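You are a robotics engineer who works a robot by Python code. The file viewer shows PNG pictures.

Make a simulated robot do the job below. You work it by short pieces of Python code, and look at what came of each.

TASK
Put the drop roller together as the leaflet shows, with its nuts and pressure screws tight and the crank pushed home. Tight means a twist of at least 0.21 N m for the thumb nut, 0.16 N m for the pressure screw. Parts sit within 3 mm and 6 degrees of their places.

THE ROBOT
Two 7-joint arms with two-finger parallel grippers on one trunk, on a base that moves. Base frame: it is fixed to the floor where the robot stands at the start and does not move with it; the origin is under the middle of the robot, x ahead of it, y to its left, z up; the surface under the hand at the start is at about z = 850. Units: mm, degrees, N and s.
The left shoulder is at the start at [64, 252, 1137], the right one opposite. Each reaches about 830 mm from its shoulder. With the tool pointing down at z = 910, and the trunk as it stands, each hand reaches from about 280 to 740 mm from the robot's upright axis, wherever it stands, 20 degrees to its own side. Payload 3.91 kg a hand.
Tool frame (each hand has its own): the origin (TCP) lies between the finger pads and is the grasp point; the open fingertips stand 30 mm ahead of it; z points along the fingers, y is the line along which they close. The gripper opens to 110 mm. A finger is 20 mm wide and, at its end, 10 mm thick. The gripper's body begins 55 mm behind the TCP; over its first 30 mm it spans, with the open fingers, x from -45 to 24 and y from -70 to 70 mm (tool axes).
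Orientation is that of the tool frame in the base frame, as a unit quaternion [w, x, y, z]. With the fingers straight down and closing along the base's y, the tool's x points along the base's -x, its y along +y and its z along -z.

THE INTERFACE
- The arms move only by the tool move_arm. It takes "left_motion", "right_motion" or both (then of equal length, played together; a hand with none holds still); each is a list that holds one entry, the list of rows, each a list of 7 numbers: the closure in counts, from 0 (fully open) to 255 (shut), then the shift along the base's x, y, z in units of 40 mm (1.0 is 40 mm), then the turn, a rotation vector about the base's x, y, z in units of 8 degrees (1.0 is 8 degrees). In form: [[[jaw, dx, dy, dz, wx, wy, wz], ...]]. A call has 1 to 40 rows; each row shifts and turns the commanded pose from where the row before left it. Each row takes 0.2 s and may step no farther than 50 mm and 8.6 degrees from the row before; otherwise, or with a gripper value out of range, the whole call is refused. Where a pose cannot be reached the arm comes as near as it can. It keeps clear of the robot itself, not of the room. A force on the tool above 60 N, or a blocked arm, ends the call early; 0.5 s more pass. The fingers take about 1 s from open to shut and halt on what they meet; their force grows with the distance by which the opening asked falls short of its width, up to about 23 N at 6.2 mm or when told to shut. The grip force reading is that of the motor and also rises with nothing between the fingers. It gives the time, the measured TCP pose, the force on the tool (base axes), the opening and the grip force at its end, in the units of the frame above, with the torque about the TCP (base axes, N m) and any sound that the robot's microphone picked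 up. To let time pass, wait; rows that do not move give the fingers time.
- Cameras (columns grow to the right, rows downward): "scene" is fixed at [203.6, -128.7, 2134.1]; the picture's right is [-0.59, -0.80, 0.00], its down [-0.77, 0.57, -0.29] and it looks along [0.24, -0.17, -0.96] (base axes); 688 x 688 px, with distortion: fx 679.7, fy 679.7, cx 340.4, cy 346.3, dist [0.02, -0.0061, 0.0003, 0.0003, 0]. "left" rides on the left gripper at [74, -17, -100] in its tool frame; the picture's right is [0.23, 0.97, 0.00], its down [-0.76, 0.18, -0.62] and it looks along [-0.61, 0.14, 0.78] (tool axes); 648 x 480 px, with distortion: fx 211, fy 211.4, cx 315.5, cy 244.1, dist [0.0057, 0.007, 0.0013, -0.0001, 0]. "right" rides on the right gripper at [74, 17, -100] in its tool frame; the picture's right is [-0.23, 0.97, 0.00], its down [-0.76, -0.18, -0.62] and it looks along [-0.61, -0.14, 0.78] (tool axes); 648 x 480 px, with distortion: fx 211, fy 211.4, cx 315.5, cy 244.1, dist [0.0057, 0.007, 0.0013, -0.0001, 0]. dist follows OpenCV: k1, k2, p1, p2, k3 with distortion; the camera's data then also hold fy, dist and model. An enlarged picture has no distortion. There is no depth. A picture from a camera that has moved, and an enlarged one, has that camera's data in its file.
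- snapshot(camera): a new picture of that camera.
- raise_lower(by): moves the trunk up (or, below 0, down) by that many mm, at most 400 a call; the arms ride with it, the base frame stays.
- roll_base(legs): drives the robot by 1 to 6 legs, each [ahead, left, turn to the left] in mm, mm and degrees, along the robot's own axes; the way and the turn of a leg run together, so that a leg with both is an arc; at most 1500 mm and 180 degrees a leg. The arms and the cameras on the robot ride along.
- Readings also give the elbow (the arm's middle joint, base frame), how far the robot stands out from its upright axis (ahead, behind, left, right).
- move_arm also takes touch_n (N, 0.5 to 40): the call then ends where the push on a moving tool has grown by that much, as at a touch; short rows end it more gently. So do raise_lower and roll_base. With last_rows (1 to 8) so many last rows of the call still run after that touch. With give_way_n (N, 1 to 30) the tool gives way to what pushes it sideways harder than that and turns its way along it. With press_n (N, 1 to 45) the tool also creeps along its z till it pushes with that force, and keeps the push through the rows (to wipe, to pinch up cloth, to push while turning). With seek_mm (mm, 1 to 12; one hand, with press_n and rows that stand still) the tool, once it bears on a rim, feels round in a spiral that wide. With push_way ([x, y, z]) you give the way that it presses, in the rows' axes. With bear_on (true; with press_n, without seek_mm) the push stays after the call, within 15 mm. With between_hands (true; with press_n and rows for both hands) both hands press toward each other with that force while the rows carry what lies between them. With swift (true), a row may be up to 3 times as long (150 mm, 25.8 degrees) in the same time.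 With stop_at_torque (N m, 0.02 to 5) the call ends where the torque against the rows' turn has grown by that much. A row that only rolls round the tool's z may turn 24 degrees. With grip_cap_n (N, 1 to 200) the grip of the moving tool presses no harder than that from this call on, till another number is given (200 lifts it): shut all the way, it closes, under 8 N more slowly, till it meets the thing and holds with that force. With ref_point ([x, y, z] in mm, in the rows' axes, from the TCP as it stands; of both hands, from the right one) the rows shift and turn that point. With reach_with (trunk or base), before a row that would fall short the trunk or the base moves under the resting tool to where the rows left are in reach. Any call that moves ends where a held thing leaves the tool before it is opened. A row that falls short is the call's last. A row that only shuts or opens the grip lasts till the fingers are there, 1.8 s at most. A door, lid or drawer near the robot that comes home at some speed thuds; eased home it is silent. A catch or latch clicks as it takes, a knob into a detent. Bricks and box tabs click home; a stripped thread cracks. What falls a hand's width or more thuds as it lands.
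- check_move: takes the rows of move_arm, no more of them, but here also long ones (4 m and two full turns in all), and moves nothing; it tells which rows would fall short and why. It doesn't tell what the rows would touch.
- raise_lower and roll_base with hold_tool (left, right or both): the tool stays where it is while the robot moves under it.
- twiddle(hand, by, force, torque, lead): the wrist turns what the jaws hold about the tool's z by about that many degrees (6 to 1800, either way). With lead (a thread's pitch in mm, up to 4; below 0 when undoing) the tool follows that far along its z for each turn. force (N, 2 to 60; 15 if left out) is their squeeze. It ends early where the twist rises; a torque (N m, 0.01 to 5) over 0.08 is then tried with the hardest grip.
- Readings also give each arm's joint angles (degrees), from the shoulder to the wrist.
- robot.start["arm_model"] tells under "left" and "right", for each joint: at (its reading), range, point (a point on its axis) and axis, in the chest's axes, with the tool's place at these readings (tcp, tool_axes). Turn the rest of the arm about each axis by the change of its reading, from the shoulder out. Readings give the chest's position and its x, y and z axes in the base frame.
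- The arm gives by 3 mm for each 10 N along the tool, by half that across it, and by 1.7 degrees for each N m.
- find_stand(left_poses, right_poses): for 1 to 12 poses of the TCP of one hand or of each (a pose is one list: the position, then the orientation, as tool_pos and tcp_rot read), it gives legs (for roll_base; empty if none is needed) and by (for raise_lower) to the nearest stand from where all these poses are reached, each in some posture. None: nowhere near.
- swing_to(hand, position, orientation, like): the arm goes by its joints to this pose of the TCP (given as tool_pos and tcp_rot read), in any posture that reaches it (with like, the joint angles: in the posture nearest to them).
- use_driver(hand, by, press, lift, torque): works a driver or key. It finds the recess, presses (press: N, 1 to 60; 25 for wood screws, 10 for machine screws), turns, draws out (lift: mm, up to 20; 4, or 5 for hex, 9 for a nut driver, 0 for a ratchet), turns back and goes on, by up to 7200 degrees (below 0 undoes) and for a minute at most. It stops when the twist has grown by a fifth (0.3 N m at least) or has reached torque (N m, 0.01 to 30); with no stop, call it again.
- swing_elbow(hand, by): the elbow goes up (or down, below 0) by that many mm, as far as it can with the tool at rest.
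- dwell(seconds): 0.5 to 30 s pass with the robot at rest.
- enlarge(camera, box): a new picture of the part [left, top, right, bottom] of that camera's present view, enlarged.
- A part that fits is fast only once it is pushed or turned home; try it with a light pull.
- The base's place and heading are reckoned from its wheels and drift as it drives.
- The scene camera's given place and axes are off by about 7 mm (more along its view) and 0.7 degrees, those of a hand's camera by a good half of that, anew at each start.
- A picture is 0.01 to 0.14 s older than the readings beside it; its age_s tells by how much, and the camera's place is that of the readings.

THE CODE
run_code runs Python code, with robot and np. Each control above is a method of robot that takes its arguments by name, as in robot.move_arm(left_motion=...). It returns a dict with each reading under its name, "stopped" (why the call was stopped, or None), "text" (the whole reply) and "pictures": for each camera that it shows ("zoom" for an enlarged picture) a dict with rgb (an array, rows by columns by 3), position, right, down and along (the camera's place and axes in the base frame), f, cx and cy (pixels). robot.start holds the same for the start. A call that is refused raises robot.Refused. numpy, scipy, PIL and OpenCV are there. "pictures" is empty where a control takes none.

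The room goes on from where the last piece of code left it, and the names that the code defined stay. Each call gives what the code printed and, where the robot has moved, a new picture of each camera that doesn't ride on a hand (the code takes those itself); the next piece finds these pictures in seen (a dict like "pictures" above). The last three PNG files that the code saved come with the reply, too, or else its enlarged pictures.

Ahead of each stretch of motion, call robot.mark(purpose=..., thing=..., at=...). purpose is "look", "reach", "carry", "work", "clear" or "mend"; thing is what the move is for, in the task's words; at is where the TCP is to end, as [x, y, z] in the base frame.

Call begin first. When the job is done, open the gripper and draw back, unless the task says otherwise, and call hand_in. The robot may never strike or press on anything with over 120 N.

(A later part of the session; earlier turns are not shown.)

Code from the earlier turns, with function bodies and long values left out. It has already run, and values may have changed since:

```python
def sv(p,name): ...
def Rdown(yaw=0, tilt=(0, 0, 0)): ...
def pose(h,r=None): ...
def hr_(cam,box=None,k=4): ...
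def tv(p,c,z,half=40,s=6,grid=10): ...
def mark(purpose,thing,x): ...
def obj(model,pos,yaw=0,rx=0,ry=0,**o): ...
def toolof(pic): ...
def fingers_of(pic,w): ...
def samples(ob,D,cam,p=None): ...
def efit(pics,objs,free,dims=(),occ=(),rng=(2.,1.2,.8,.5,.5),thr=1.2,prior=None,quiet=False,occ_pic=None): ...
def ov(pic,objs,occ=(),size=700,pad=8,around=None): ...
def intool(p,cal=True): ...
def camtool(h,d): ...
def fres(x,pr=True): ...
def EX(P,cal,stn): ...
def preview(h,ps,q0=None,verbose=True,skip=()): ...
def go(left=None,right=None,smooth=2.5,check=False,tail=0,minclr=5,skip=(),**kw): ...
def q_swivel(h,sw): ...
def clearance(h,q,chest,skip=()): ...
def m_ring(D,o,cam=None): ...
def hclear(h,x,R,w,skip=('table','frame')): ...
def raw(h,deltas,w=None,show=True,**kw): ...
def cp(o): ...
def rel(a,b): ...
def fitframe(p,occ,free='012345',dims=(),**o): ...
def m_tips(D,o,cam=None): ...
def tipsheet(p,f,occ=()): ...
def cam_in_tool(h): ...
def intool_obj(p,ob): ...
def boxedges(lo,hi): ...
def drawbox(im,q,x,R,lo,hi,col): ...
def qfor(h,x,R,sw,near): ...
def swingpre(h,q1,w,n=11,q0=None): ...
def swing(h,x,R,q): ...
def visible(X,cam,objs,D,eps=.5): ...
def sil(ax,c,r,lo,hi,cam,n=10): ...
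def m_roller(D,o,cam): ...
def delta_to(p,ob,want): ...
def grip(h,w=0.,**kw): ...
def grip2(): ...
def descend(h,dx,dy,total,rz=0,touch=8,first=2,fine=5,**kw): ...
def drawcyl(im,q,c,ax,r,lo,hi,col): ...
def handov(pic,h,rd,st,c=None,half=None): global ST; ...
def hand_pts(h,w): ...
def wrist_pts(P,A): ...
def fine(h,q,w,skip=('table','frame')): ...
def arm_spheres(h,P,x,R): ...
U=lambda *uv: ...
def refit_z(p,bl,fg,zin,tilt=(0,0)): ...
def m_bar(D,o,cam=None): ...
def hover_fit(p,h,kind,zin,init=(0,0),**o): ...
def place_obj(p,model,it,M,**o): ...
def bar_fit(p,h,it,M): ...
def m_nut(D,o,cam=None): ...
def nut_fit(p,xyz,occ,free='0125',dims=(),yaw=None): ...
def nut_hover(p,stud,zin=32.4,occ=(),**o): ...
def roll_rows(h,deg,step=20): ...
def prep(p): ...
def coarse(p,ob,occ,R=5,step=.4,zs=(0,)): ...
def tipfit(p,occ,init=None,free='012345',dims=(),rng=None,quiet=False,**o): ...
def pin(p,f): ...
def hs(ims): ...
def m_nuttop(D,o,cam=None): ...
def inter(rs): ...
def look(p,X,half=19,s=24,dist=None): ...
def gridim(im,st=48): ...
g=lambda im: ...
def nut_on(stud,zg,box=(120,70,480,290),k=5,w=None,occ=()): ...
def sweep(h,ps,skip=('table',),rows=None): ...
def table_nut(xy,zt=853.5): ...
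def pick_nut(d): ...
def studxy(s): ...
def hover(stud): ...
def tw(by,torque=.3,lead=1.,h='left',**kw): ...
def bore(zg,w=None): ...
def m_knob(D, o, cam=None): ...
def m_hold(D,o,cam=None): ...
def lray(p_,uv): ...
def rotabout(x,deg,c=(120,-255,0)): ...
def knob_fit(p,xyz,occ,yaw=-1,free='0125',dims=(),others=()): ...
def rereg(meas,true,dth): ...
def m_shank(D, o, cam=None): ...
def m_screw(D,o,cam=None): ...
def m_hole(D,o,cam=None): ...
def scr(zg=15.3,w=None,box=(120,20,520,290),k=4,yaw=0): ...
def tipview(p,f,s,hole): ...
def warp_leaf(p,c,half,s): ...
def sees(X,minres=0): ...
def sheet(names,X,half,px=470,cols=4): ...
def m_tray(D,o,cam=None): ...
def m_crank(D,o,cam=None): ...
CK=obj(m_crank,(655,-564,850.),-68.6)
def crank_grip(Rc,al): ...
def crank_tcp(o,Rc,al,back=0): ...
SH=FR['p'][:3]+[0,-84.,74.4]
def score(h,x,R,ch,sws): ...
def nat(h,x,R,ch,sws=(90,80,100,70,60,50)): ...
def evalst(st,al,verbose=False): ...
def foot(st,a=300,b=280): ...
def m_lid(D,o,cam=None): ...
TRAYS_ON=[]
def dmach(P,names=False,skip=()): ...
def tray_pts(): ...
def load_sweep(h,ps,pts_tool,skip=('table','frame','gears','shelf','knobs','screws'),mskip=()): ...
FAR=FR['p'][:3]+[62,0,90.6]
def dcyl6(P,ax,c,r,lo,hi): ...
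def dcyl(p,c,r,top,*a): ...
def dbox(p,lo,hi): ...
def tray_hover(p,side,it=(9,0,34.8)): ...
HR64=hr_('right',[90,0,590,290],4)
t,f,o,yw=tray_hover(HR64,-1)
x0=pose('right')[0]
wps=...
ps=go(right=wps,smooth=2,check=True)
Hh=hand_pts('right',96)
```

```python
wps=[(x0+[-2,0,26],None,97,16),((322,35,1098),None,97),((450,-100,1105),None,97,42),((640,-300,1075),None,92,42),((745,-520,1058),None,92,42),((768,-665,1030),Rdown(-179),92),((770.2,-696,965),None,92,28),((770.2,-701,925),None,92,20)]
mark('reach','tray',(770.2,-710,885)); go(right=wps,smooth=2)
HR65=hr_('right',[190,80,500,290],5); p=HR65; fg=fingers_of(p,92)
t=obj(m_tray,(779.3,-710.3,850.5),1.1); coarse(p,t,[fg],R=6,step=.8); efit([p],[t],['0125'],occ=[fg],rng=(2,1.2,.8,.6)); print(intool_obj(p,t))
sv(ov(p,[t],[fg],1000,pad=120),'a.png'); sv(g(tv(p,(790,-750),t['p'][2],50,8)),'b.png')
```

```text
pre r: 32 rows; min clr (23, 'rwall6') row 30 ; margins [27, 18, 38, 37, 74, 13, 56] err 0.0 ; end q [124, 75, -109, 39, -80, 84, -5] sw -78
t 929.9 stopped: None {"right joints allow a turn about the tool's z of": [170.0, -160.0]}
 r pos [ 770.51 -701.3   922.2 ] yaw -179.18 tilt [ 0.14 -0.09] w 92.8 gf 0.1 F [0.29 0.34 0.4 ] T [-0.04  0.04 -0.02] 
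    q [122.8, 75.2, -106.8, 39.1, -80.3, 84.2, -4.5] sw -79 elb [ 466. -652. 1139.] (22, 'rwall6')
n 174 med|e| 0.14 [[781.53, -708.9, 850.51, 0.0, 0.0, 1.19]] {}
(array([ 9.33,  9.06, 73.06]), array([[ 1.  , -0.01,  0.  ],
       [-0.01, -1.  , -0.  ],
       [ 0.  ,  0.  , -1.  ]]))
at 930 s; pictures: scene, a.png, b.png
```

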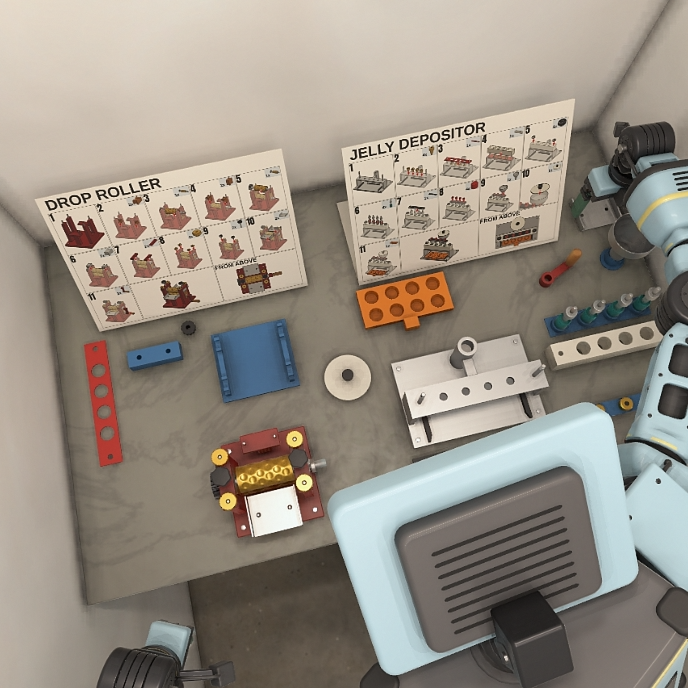

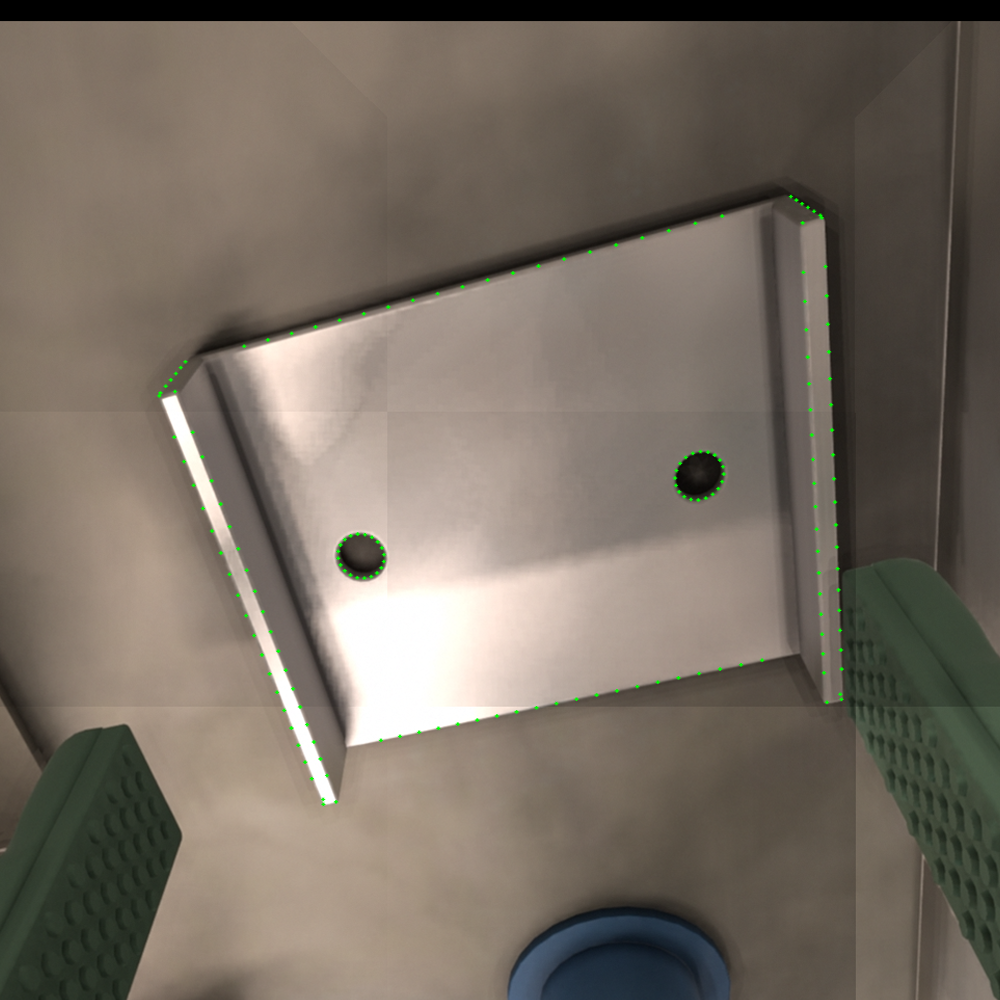

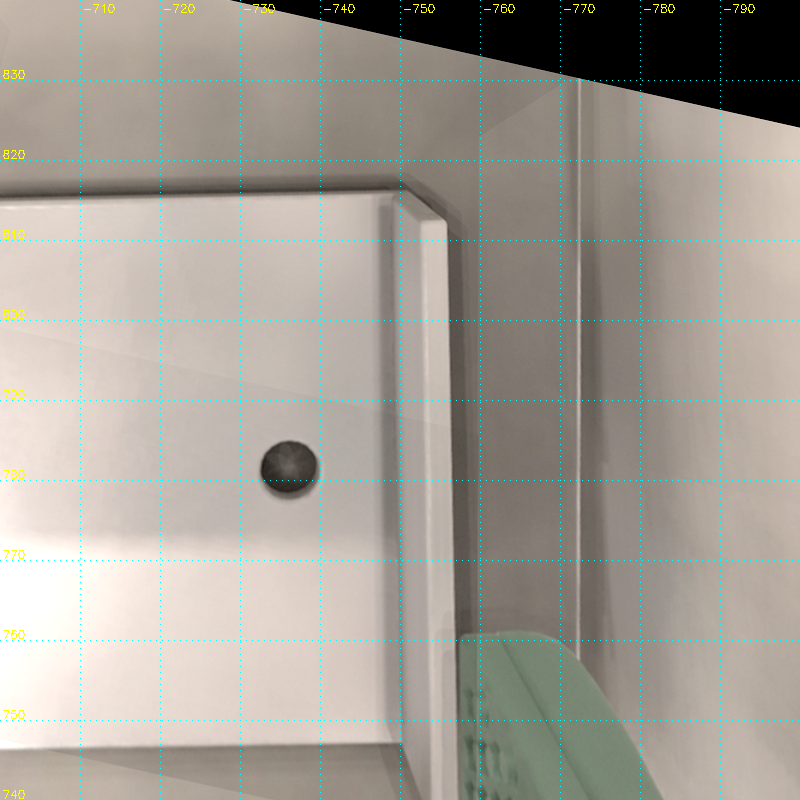

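```python
d=delta_to(p,t,[9,1.2,34.8]); print(d)
r=raw('right',[(d[0]*.6,d[1]*.55,-5,0,0,.4),(d[0]*.4,d[1]*.45,-5),(0,0,-5),(0,0,-7),(0,0,-7),(0,0,d[2]+29)],touch_n=5)
HR66=hr_('right',[170,130,500,290],4); p=HR66; fg=fingers_of(p,92.8); t=place_obj(p,m_tray,[9,1.2,34.8],np.diag([1.,-1,-1])); efit([p],[t],['0125'],occ=[fg],rng=(2,1.2,.8,.6)); it=intool_obj(p,t)[0]; print(it); sv(ov(p,[t],[fg],900,pad=80),'a.png')
if not r['stopped'] and abs(it[2]-34.8)<2 and abs(it[1])<3: grip('right',0.)
```

```text
[  0.51  -7.76 -38.27]
t 932.0 stopped: None {"right joints allow a turn about the tool's z of": [180.0, -160.0]}
 r pos [ 769.93 -707.76  884.2 ] yaw -178.73 tilt [ 0.14 -0.09] w 92.8 gf 0.0 F [ 0.75 -0.22 -0.7 ] T [ 0.03  0.01 -0.03] 
    q [114.9, 73.2, -106.3, 34.2, -75.0, 79.4, -8.4] sw -73 elb [ 472. -643. 1124.] (20, 'rwall6')
n 170 med|e| 0.14 [[780.1, -708.57, 850.51, 0.05, -0.06, 1.25]] {}
[ 9.25  1.33 34.24]
t 932.9 stopped: None {'left_mean force': [-0.09, 0.11, -0.04], 'right_mean force': [-0.09, 0.12, 0.11], "right joints allow a turn about the tool's z of": [180.0, -160.0]}
 r pos [ 770.04 -709.02  885.5 ] yaw -178.73 tilt [ 0. -0.] w 85.5 gf 22.5 F [-0.7   0.35  0.1 ] T [-0.07 -0.09 -0.02] 
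    q [115.1, 73.2, -106.3, 34.3, -75.2, 79.5, -8.3] sw -73 elb [ 472. -643. 1124.] (21, 'rwall6')
at 933 s; pictures: scene, a.png
```

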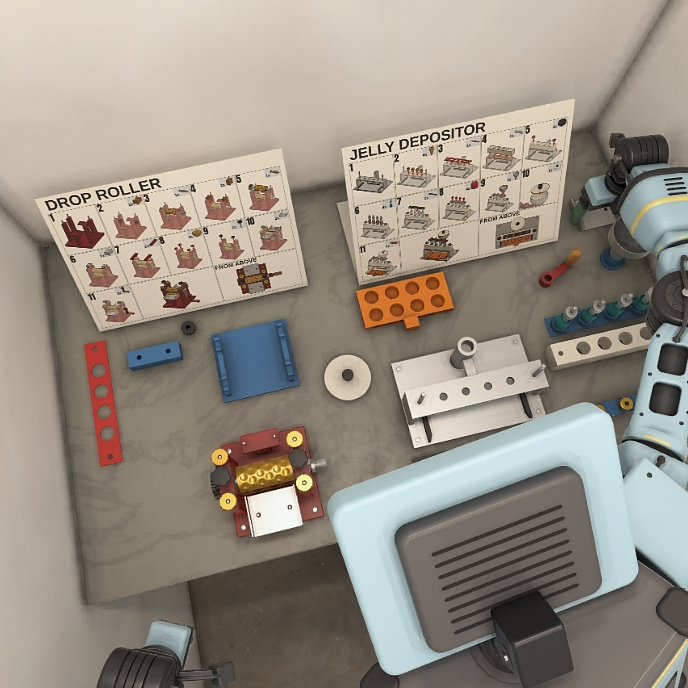

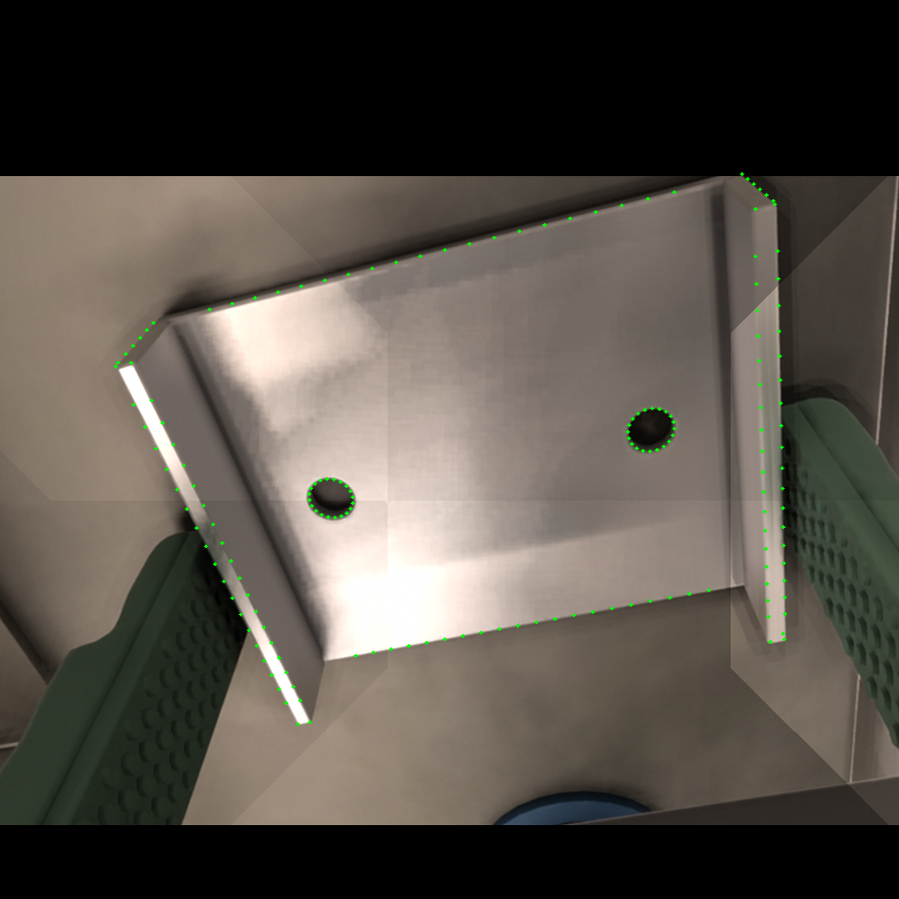

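```python
x0=pose('right')[0]; TP=tray_pts()*[1,-1,-1]+[9.2,0,34.3]
wps=[(x0+[0,5,22],None,None,14),((768,-694,965),None,None,28),((762,-668,1045),None,None),((735,-560,1072),Rdown(-172),None),((680,-380,1066),Rdown(-130),None,42),((595,-175,1040),Rdown(-68),None,42),((530,5,1005),Rdown(-8),None),((500,54.6,994),Rdown(0),None,25),(FAR+[12,0,34.3+16],None,None,15)]
ps=go(right=wps,smooth=2,check=True); load_sweep('right',ps['right'],TP)
```

```text
pre r: 38 rows; min clr (21, 'rwall6') row 0 ; margins [27, 25, 41, 33, 72, 10, 83] err 0.0 ; end q [124, 2, -94, 64, -82, 90, -85] sw -83
every row is in reach
0 [770, -708, 889] -179 hand (681.1, 'base') (9.3, 'rwall') load (692.6, 'base') (27.2, 'rwall') arm (21, 'rwall6')
1 [770, -706, 899] -179 hand (679.3, 'base') (11.1, 'hopper') load (690.4, 'base') (29.5, 'rwall') arm (21, 'rwall6')
2 [770, -702, 919] -179 hand (676.8, 'base') (11.4, 'hopper') load (687.2, 'base') (31.0, 'hopper') arm (22, 'rwall6')
3 [769, -697, 944] -179 hand (674.5, 'base') (20.0, 'rwall') load (683.9, 'base') (30.2, 'hopper') arm (24, 'rwall6')
4 [767, -690, 974] -179 hand (671.4, 'base') (25.7, 'leafJ') load (679.6, 'base') (28.8, 'hopper') arm (27, 'rwall6')
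5 [765, -680, 1007] -179 hand (667.3, 'base') (34.4, 'leafJ') load (674.2, 'base') (20.6, 'leafJ') arm (32, 'rwall5')
6 [761, -665, 1035] -178 hand (657.9, 'bar') (50.1, 'leafJ') load (664.2, 'base') (19.7, 'leafJ') arm (40, 'rwall5')
7 [755, -639, 1052] -177 hand (632.5, 'bar') (61.5, 'hopper') load (642.4, 'base') (33.0, 'leafJ') arm (52, 'rwall5')
8 [746, -606, 1061] -175 hand (599.4, 'bar') (70.5, 'leafJ') load (609.7, 'bar') (42.4, 'leafJ') arm (57, 'rwallE')
9 [738, -572, 1068] -172 hand (566.3, 'bar') (79.5, 'leafJ') load (576.8, 'bar') (49.7, 'leafJ') arm (58, 'rwallE')
10 [729, -540, 1071] -167 hand (533.2, 'bar') (84.8, 'leafJ') load (545.0, 'bar') (56.5, 'leafJ') arm (61, 'rwallE')
11 [719, -508, 1070] -160 hand (500.6, 'bar') (87.6, 'leafJ') load (514.4, 'bar') (61.4, 'leafJ') arm (66, 'rwallE')
12 [709, -476, 1069] -152 hand (469.1, 'bar') (90.5, 'leafJ') load (484.6, 'bar') (66.8, 'leafJ') arm (73, 'rwallE')
13 [700, -445, 1068] -145 hand (436.8, 'bar') (93.9, 'leafJ') load (451.8, 'bar') (73.0, 'leafJ') arm (83, 'rwallE')
14 [690, -413, 1067] -138 hand (404.2, 'bar') (97.9, 'leafJ') load (415.3, 'bar') (80.2, 'leafJ') arm (95, 'rwallE')
15 [680, -383, 1066] -130 hand (374.1, 'bar') (102.3, 'leafJ') load (380.8, 'bar') (88.0, 'leafJ') arm (108, 'rwallE')
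16 [670, -357, 1063] -123 hand (347.6, 'bar') (104.7, 'tube') load (349.8, 'bar') (96.4, 'leafJ') arm (121, 'rwallE')
17 [660, -332, 1060] -116 hand (323.8, 'bar') (97.2, 'tube') load (321.1, 'bar') (92.7, 'tube') arm (134, 'rwallE')
18 [650, -308, 1057] -108 hand (300.9, 'bar') (93.8, 'tube') load (293.4, 'bar') (87.6, 'tube') arm (148, 'rwallE')
19 [640, -283, 1054] -101 hand (278.9, 'bar') (94.3, 'tube') load (266.8, 'bar') (86.6, 'tube') arm (155, 'jelly2')
20 [630, -259, 1051] -93 hand (257.8, 'bar') (98.7, 'tube') load (241.1, 'bar') (89.8, 'tube') arm (153, 'jelly2')
21 [620, -234, 1048] -86 hand (237.4, 'bar') (105.0, 'jelly') load (216.6, 'bar') (97.1, 'tube') arm (151, 'jelly2')
22 [609, -210, 1044] -79 hand (217.6, 'bar') (96.9, 'jelly') load (193.0, 'bar') (101.7, 'jelly') arm (149, 'jelly2')
23 [599, -186, 1041] -71 hand (195.2, 'nut') (91.5, 'jelly') load (170.7, 'bar') (95.8, 'jelly') arm (148, 'jelly2')
24 [590, -162, 1037] -64 hand (171.2, 'nut') (88.9, 'jelly') load (150.7, 'bar') (93.5, 'jelly') arm (147, 'jelly2')
25 [582, -140, 1033] -56 hand (149.9, 'nut') (89.6, 'jelly') load (132.8, 'bar') (94.9, 'jelly') arm (147, 'jelly2')
26 [574, -118, 1029] -49 hand (130.9, 'nut') (94.1, 'jelly') load (115.5, 'bar') (100.1, 'jelly') arm (147, 'jelly2')
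27 [566, -96, 1025] -42 hand (114.6, 'nut') (102.6, 'jelly') load (97.9, 'bar') (109.0, 'jelly') arm (148, 'jelly2')
28 [558, -73, 1020] -34 hand (100.4, 'knob') (114.4, 'jelly') load (81.2, 'bar') (121.5, 'jelly') arm (149, 'jelly2')
29 [550, -51, 1016] -27 hand (85.8, 'knob') (128.9, 'jelly') load (66.5, 'bar') (136.9, 'jelly') arm (137, 'knobs9')
30 [542, -29, 1012] -19 hand (74.0, 'knob') (144.5, 'jelly') load (52.1, 'shelf') (154.3, 'jelly') arm (124, 'knobs9')
31 [534, -7, 1007] -12 hand (65.4, 'knob') (161.1, 'jelly') load (38.0, 'shelf') (172.6, 'jelly') arm (113, 'knobs9')
32 [524, 15, 1003] -7 hand (54.6, 'shelf') (177.9, 'jelly') load (27.9, 'shelf') (190.7, 'jelly') arm (104, 'knobs9')
33 [512, 35, 998] -3 hand (40.0, 'shelf') (195.2, 'jelly') load (16.4, 'pin') (209.1, 'jelly') arm (96, 'knobs9')
34 [498, 50, 995] -1 hand (28.0, 'shelf') (207.9, 'jelly') load (11.1, 'pin') (222.5, 'jelly') arm (89, 'knobs9')
35 [484, 55, 993] 0 hand (23.4, 'shelf') (212.1, 'jelly') load (9.3, 'pin') (227.0, 'jelly') arm (81, 'knobs9')
36 [473, 55, 992] 0 hand (15.3, 'nut') (212.0, 'jelly') load (8.6, 'pin') (226.9, 'jelly') arm (74, 'knobs9')
37 [470, 55, 992] 0 hand (11.4, 'nut') (211.9, 'jelly') load (8.3, 'pin') (226.9, 'jelly') arm (71, 'knobs9')
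at 933 s; pictures: scene
```

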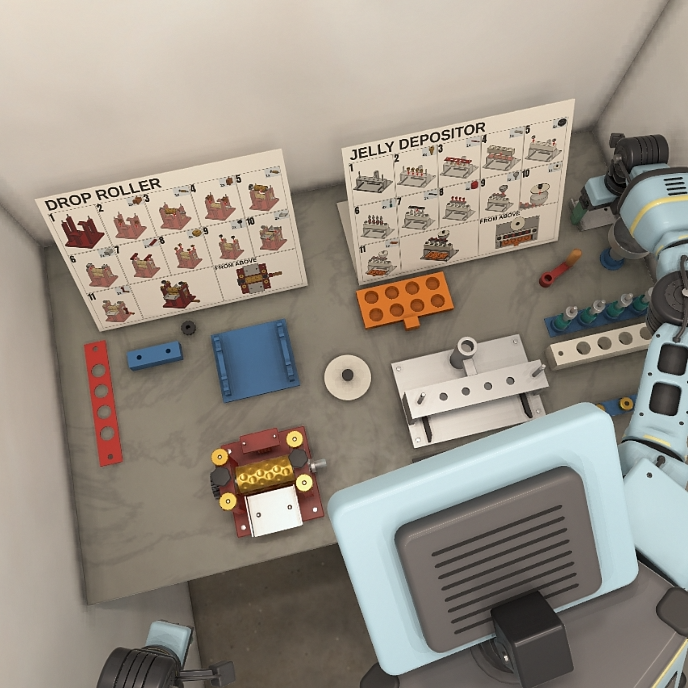

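```python
mark('carry','tray',FAR+[9.2,0,34.3]); go(right=wps,smooth=2)
HR67=hr_('right',[90,0,590,290],4); t,f,o,yw=tray_hover(HR67,1,(9.2,0,34.3))
```

```text
pre r: 38 rows; min clr (21, 'rwall6') row 0 ; margins [27, 25, 41, 33, 72, 10, 83] err 0.0 ; end q [124, 2, -94, 64, -82, 90, -85] sw -83
t 940.8 stopped: None {"right joints allow a turn about the tool's z of": [260.0, -80.0]}
 r pos [471.06  53.78 991.1 ] yaw 0.10 tilt [ 0.02 -0.11] w 85.5 gf 23.1 F [-0.68 -0.19 -1.6 ] T [-0.02 -0.02  0.  ] 
    q [123.7, 2.0, -93.6, 63.8, -82.3, 90.1, -85.5] sw -84 elb [ 466. -253. 1177.] (71, 'knobs9')
n 164 med|e| 0.05 [[462.39, 54.72, 957.2, 0.08, -0.19, -179.91]] {}
in tool [ 8.99 -0.21 35.03]
n 32 med|e| 0.03 [[395.22, 55.18, 853.23, 0.0, 0.0, -0.02]] {}
tray off [ 5.18 -0.44 13.37] yaw 0.11 tilt [-0.19 -0.08]
at 941 s; pictures: scene, b.png, a.png
```

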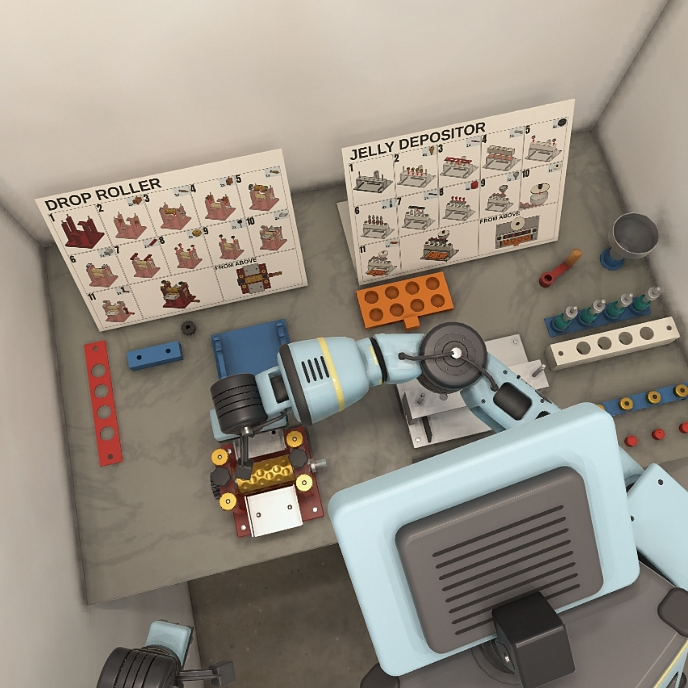

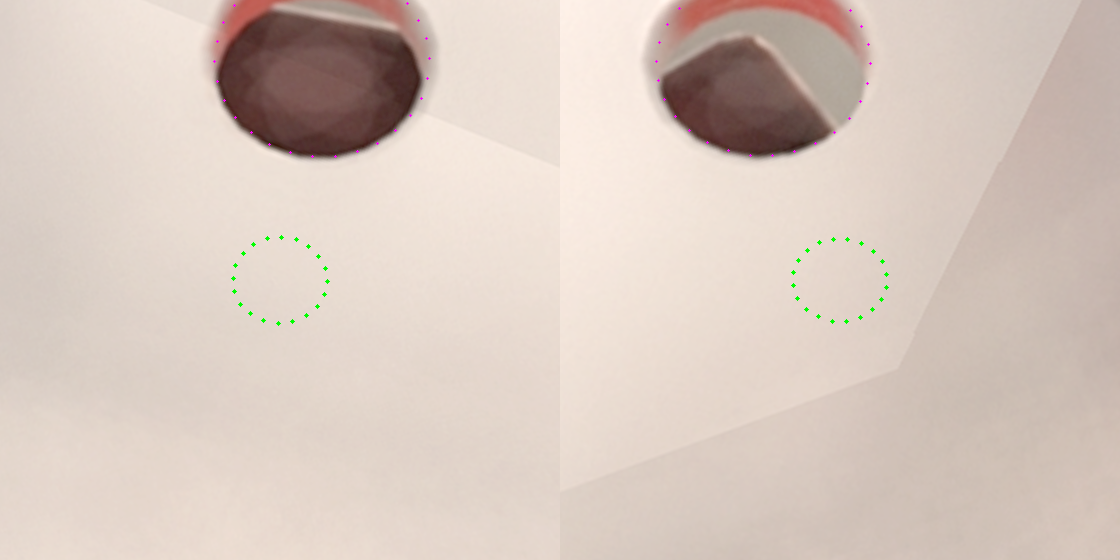

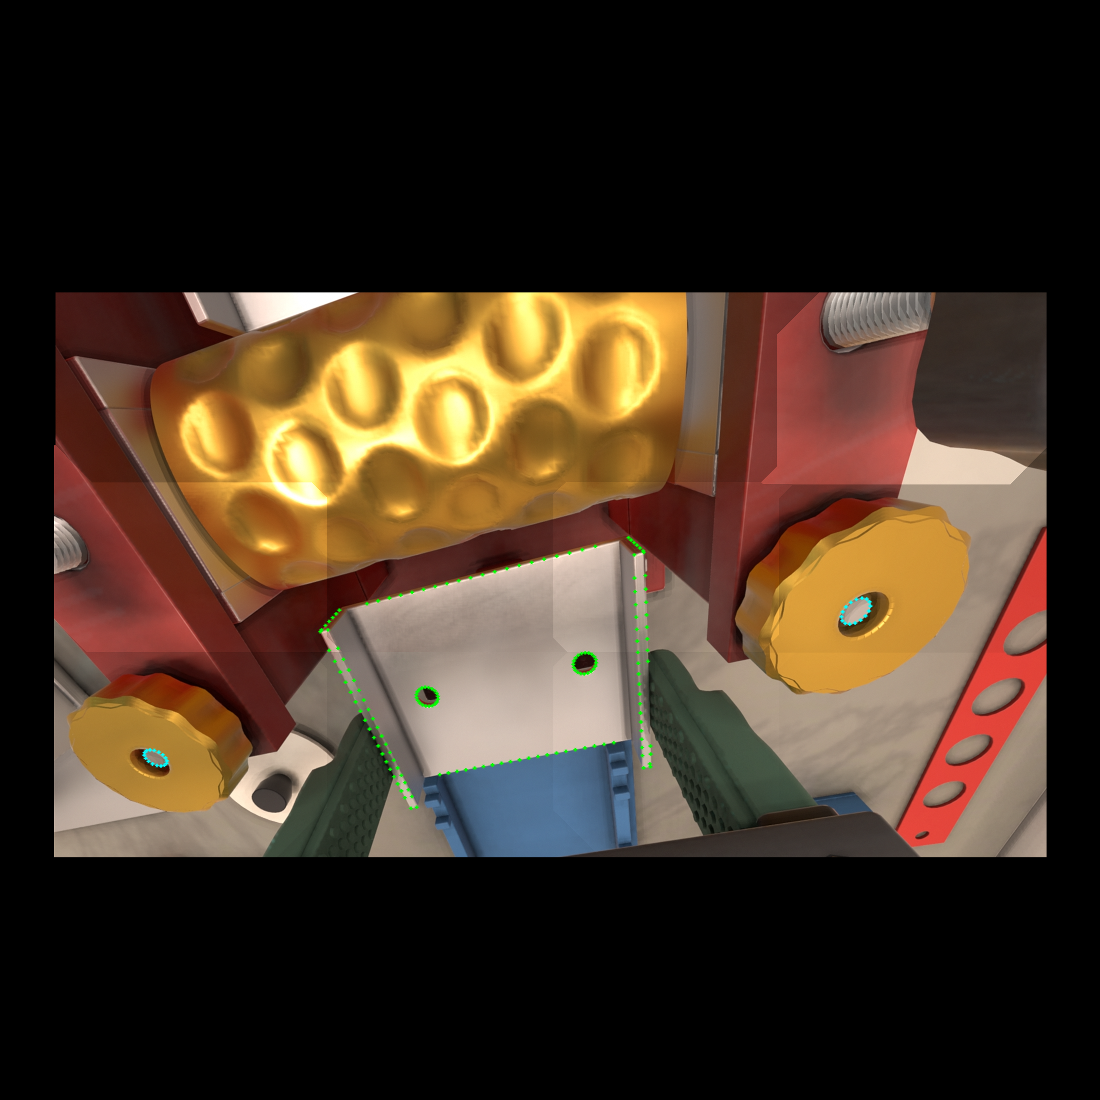

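```python
r=descend('right',-o[0]+.25,-o[1],o[2]+2.2,rz=-yw,touch=5,first=1,fine=5)
HR68=hr_('right',[90,0,590,290],4); t,f,o,yw=tray_hover(HR68,1,(9,0,35))
```

```text
t 942.4 stopped: None {"right joints allow a turn about the tool's z of": [260.0, -80.0]}
 r pos [466.82  54.78 977.3 ] yaw 0.24 tilt [0.09 0.14] w 85.5 gf 22.9 F [-0.3  -0.57  1.9 ] T [ 0.06  0.04 -0.01] 
    q [122.5, 2.0, -94.1, 64.7, -83.0, 89.0, -84.6] sw -84 elb [ 466. -253. 1170.] (58, 'frame9')
went down 13.8 of 15.6
n 159 med|e| 0.11 [[458.61, 55.92, 943.11, -0.06, 0.01, -179.95]] {}
in tool [ 8.93 -0.23 35.1 ]
n 32 med|e| 0.07 [[395.62, 55.62, 852.97, 0.0, 0.0, -0.09]] {}
tray off [ 0.99  0.4  -0.47] yaw 0.14 tilt [0.01 0.06]
at 942 s; pictures: scene, b.png, a.png
```

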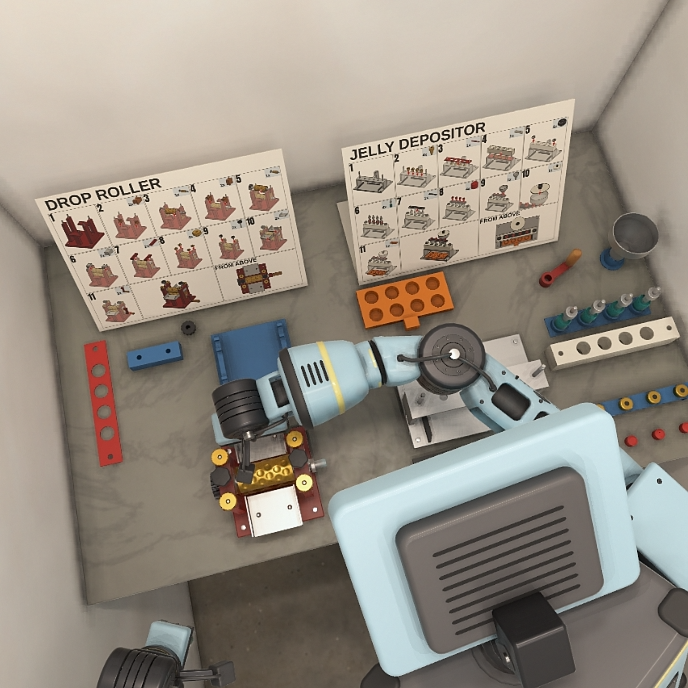

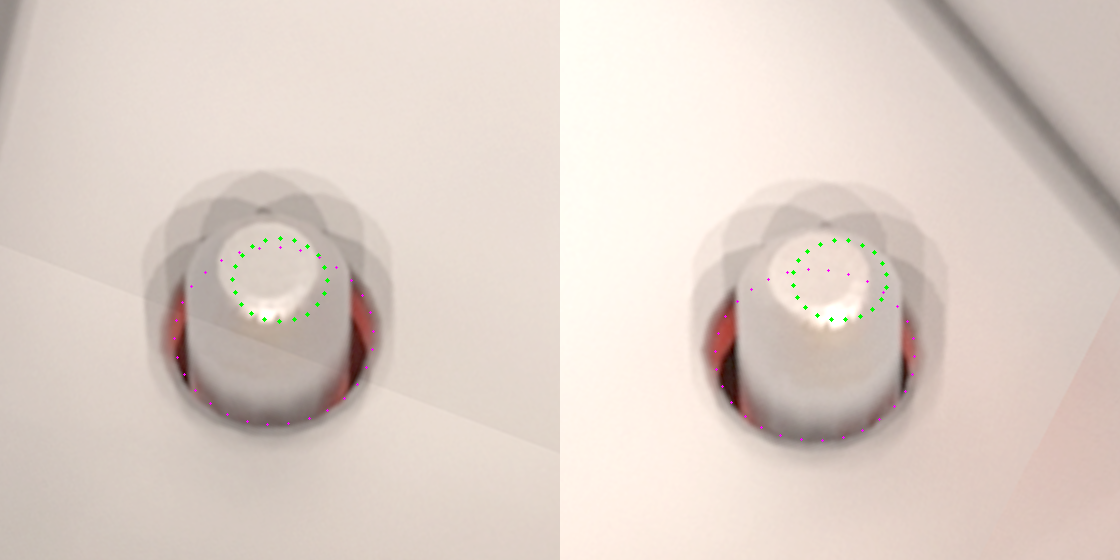

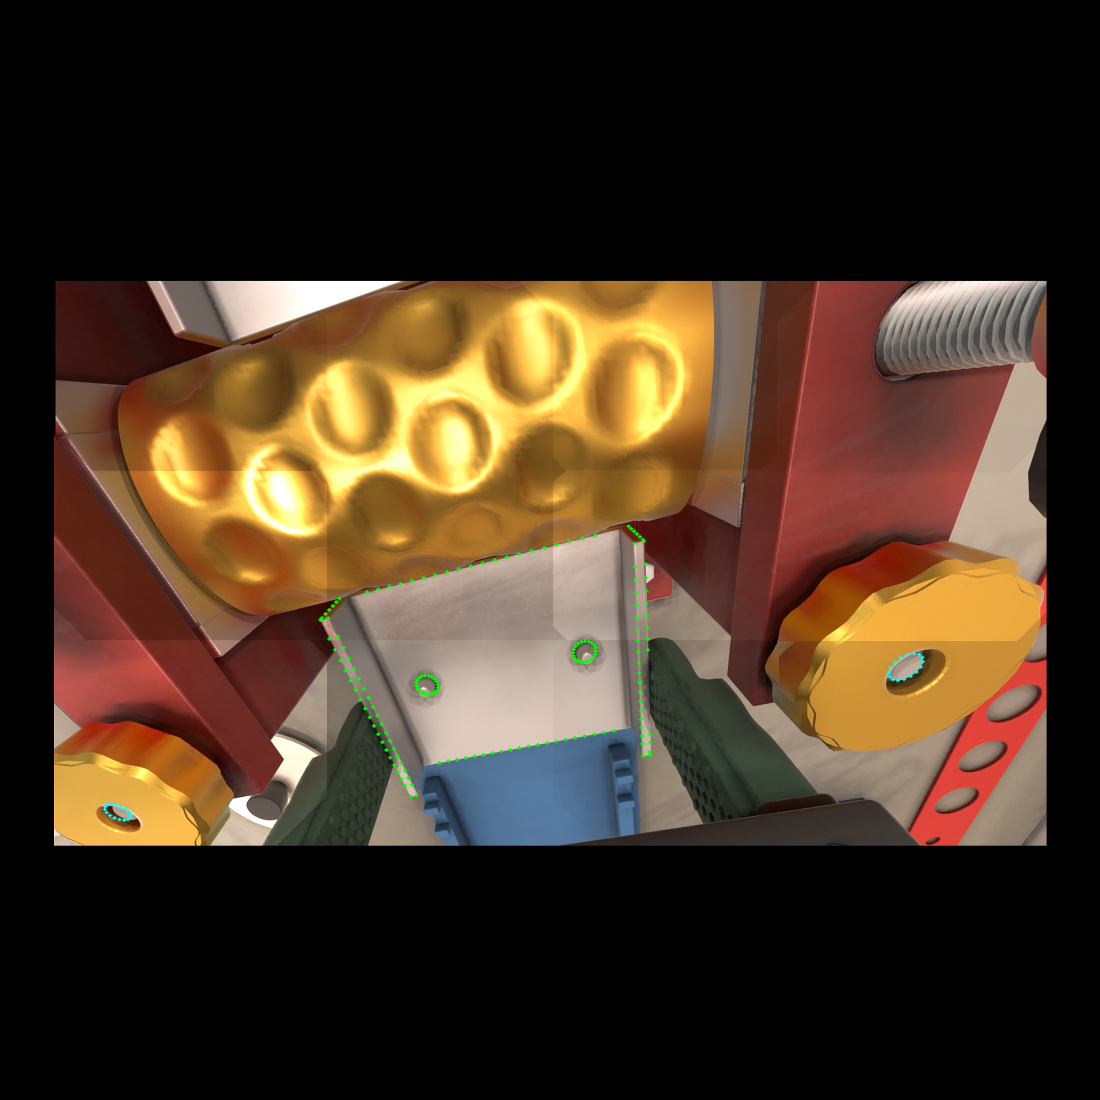

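```python
mark('clear','tray',(480,54.6,1030)); grip('right',97.); TRAYS_ON.append(1)
S4=hr_('scene',[510,225,610,305],6); ck=cp(CK); efit([S4],[ck],['015'],rng=(2,1.2,.8,.5)); 
S5=hr_('scene',[270,425,370,510],6)
print(sees(SH+[0,-10,0],3))
sv(hs([g(ov(S4,[ck],[],700,pad=100)),g(look(S5,SH+[0,-5,0],half=30,s=12)['rgb'])]),'a.png')
sv(sheet([s_[0] for s_ in sees(SH+[0,-10,0],3)][-16:],SH+[0,-5,0],25),'b.png')
```

```text
t 943.9 stopped: None {'left_mean force': [-0.14, 0.01, 0.34], 'right_mean force': [-0.07, -0.15, 0.31], "right joints allow a turn about the tool's z of": [260.0, -80.0]}
 r pos [466.77  54.65 977.3 ] yaw 0.24 tilt [0.09 0.14] w 96.6 gf 0.1 F [-0.65  0.48 -0.3 ] T [ 0.01  0.03 -0.02] 
    q [122.5, 2.0, -94.1, 64.8, -83.0, 89.0, -84.5] sw -84 elb [ 467. -253. 1170.] (57, 'frame9')
n 166 med|e| 0.19 [[654.64, -564.26, 850.44, 0.0, 0.0, -68.08]] {}
[('hr', 86, -125, 3.3), ('HL5', 50, -115, 3.4), ('HR8', 68, -34, 3.9), ('HL13', 52, -115, 3.2), ('HR14', 70, -33, 3.6), ('HR17', 47, -95, 3.3), ('HL20', 51, -114, 3.4), ('HR22', 70, -168, 3.9), ('HR23', 68, -168, 4.2), ('HL25', 55, -107, 3.1), ('HR28', 61, -24, 3.8), ('HL29', 54, -104, 3.5), ('HL30', 53, -103, 3.6), ('HL31', 50, -54, 3.2), ('HL33', 50, -54, 4.8), ('HL34', 49, -55, 4.2), ('HL36', 50, -53, 4.5), ('HL41', 63, -158, 3.2), ('HL43', 77, -141, 3.9), ('HL49', 71, -150, 3.2), ('HL50', 71, -149, 3.3), ('HL51', 71, -149, 6.5), ('HL52', 71, -150, 3.3), ('HL53', 73, -11, 3.4), ('HL54', 73, -11, 3.5), ('HL55', 79, 112, 3.7), ('HL58', 54, -115, 3.1), ('HL59', 58, -61, 3.7), ('HR63', 64, -92, 7.3), ('HR64', 62, -92, 7.9), ('HR67', 56, -91, 5.9), ('HR68', 53, -89, 6.3), ('S5', 83, -1, 3.4)]
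at 944 s; pictures: scene, a.png, b.png
```

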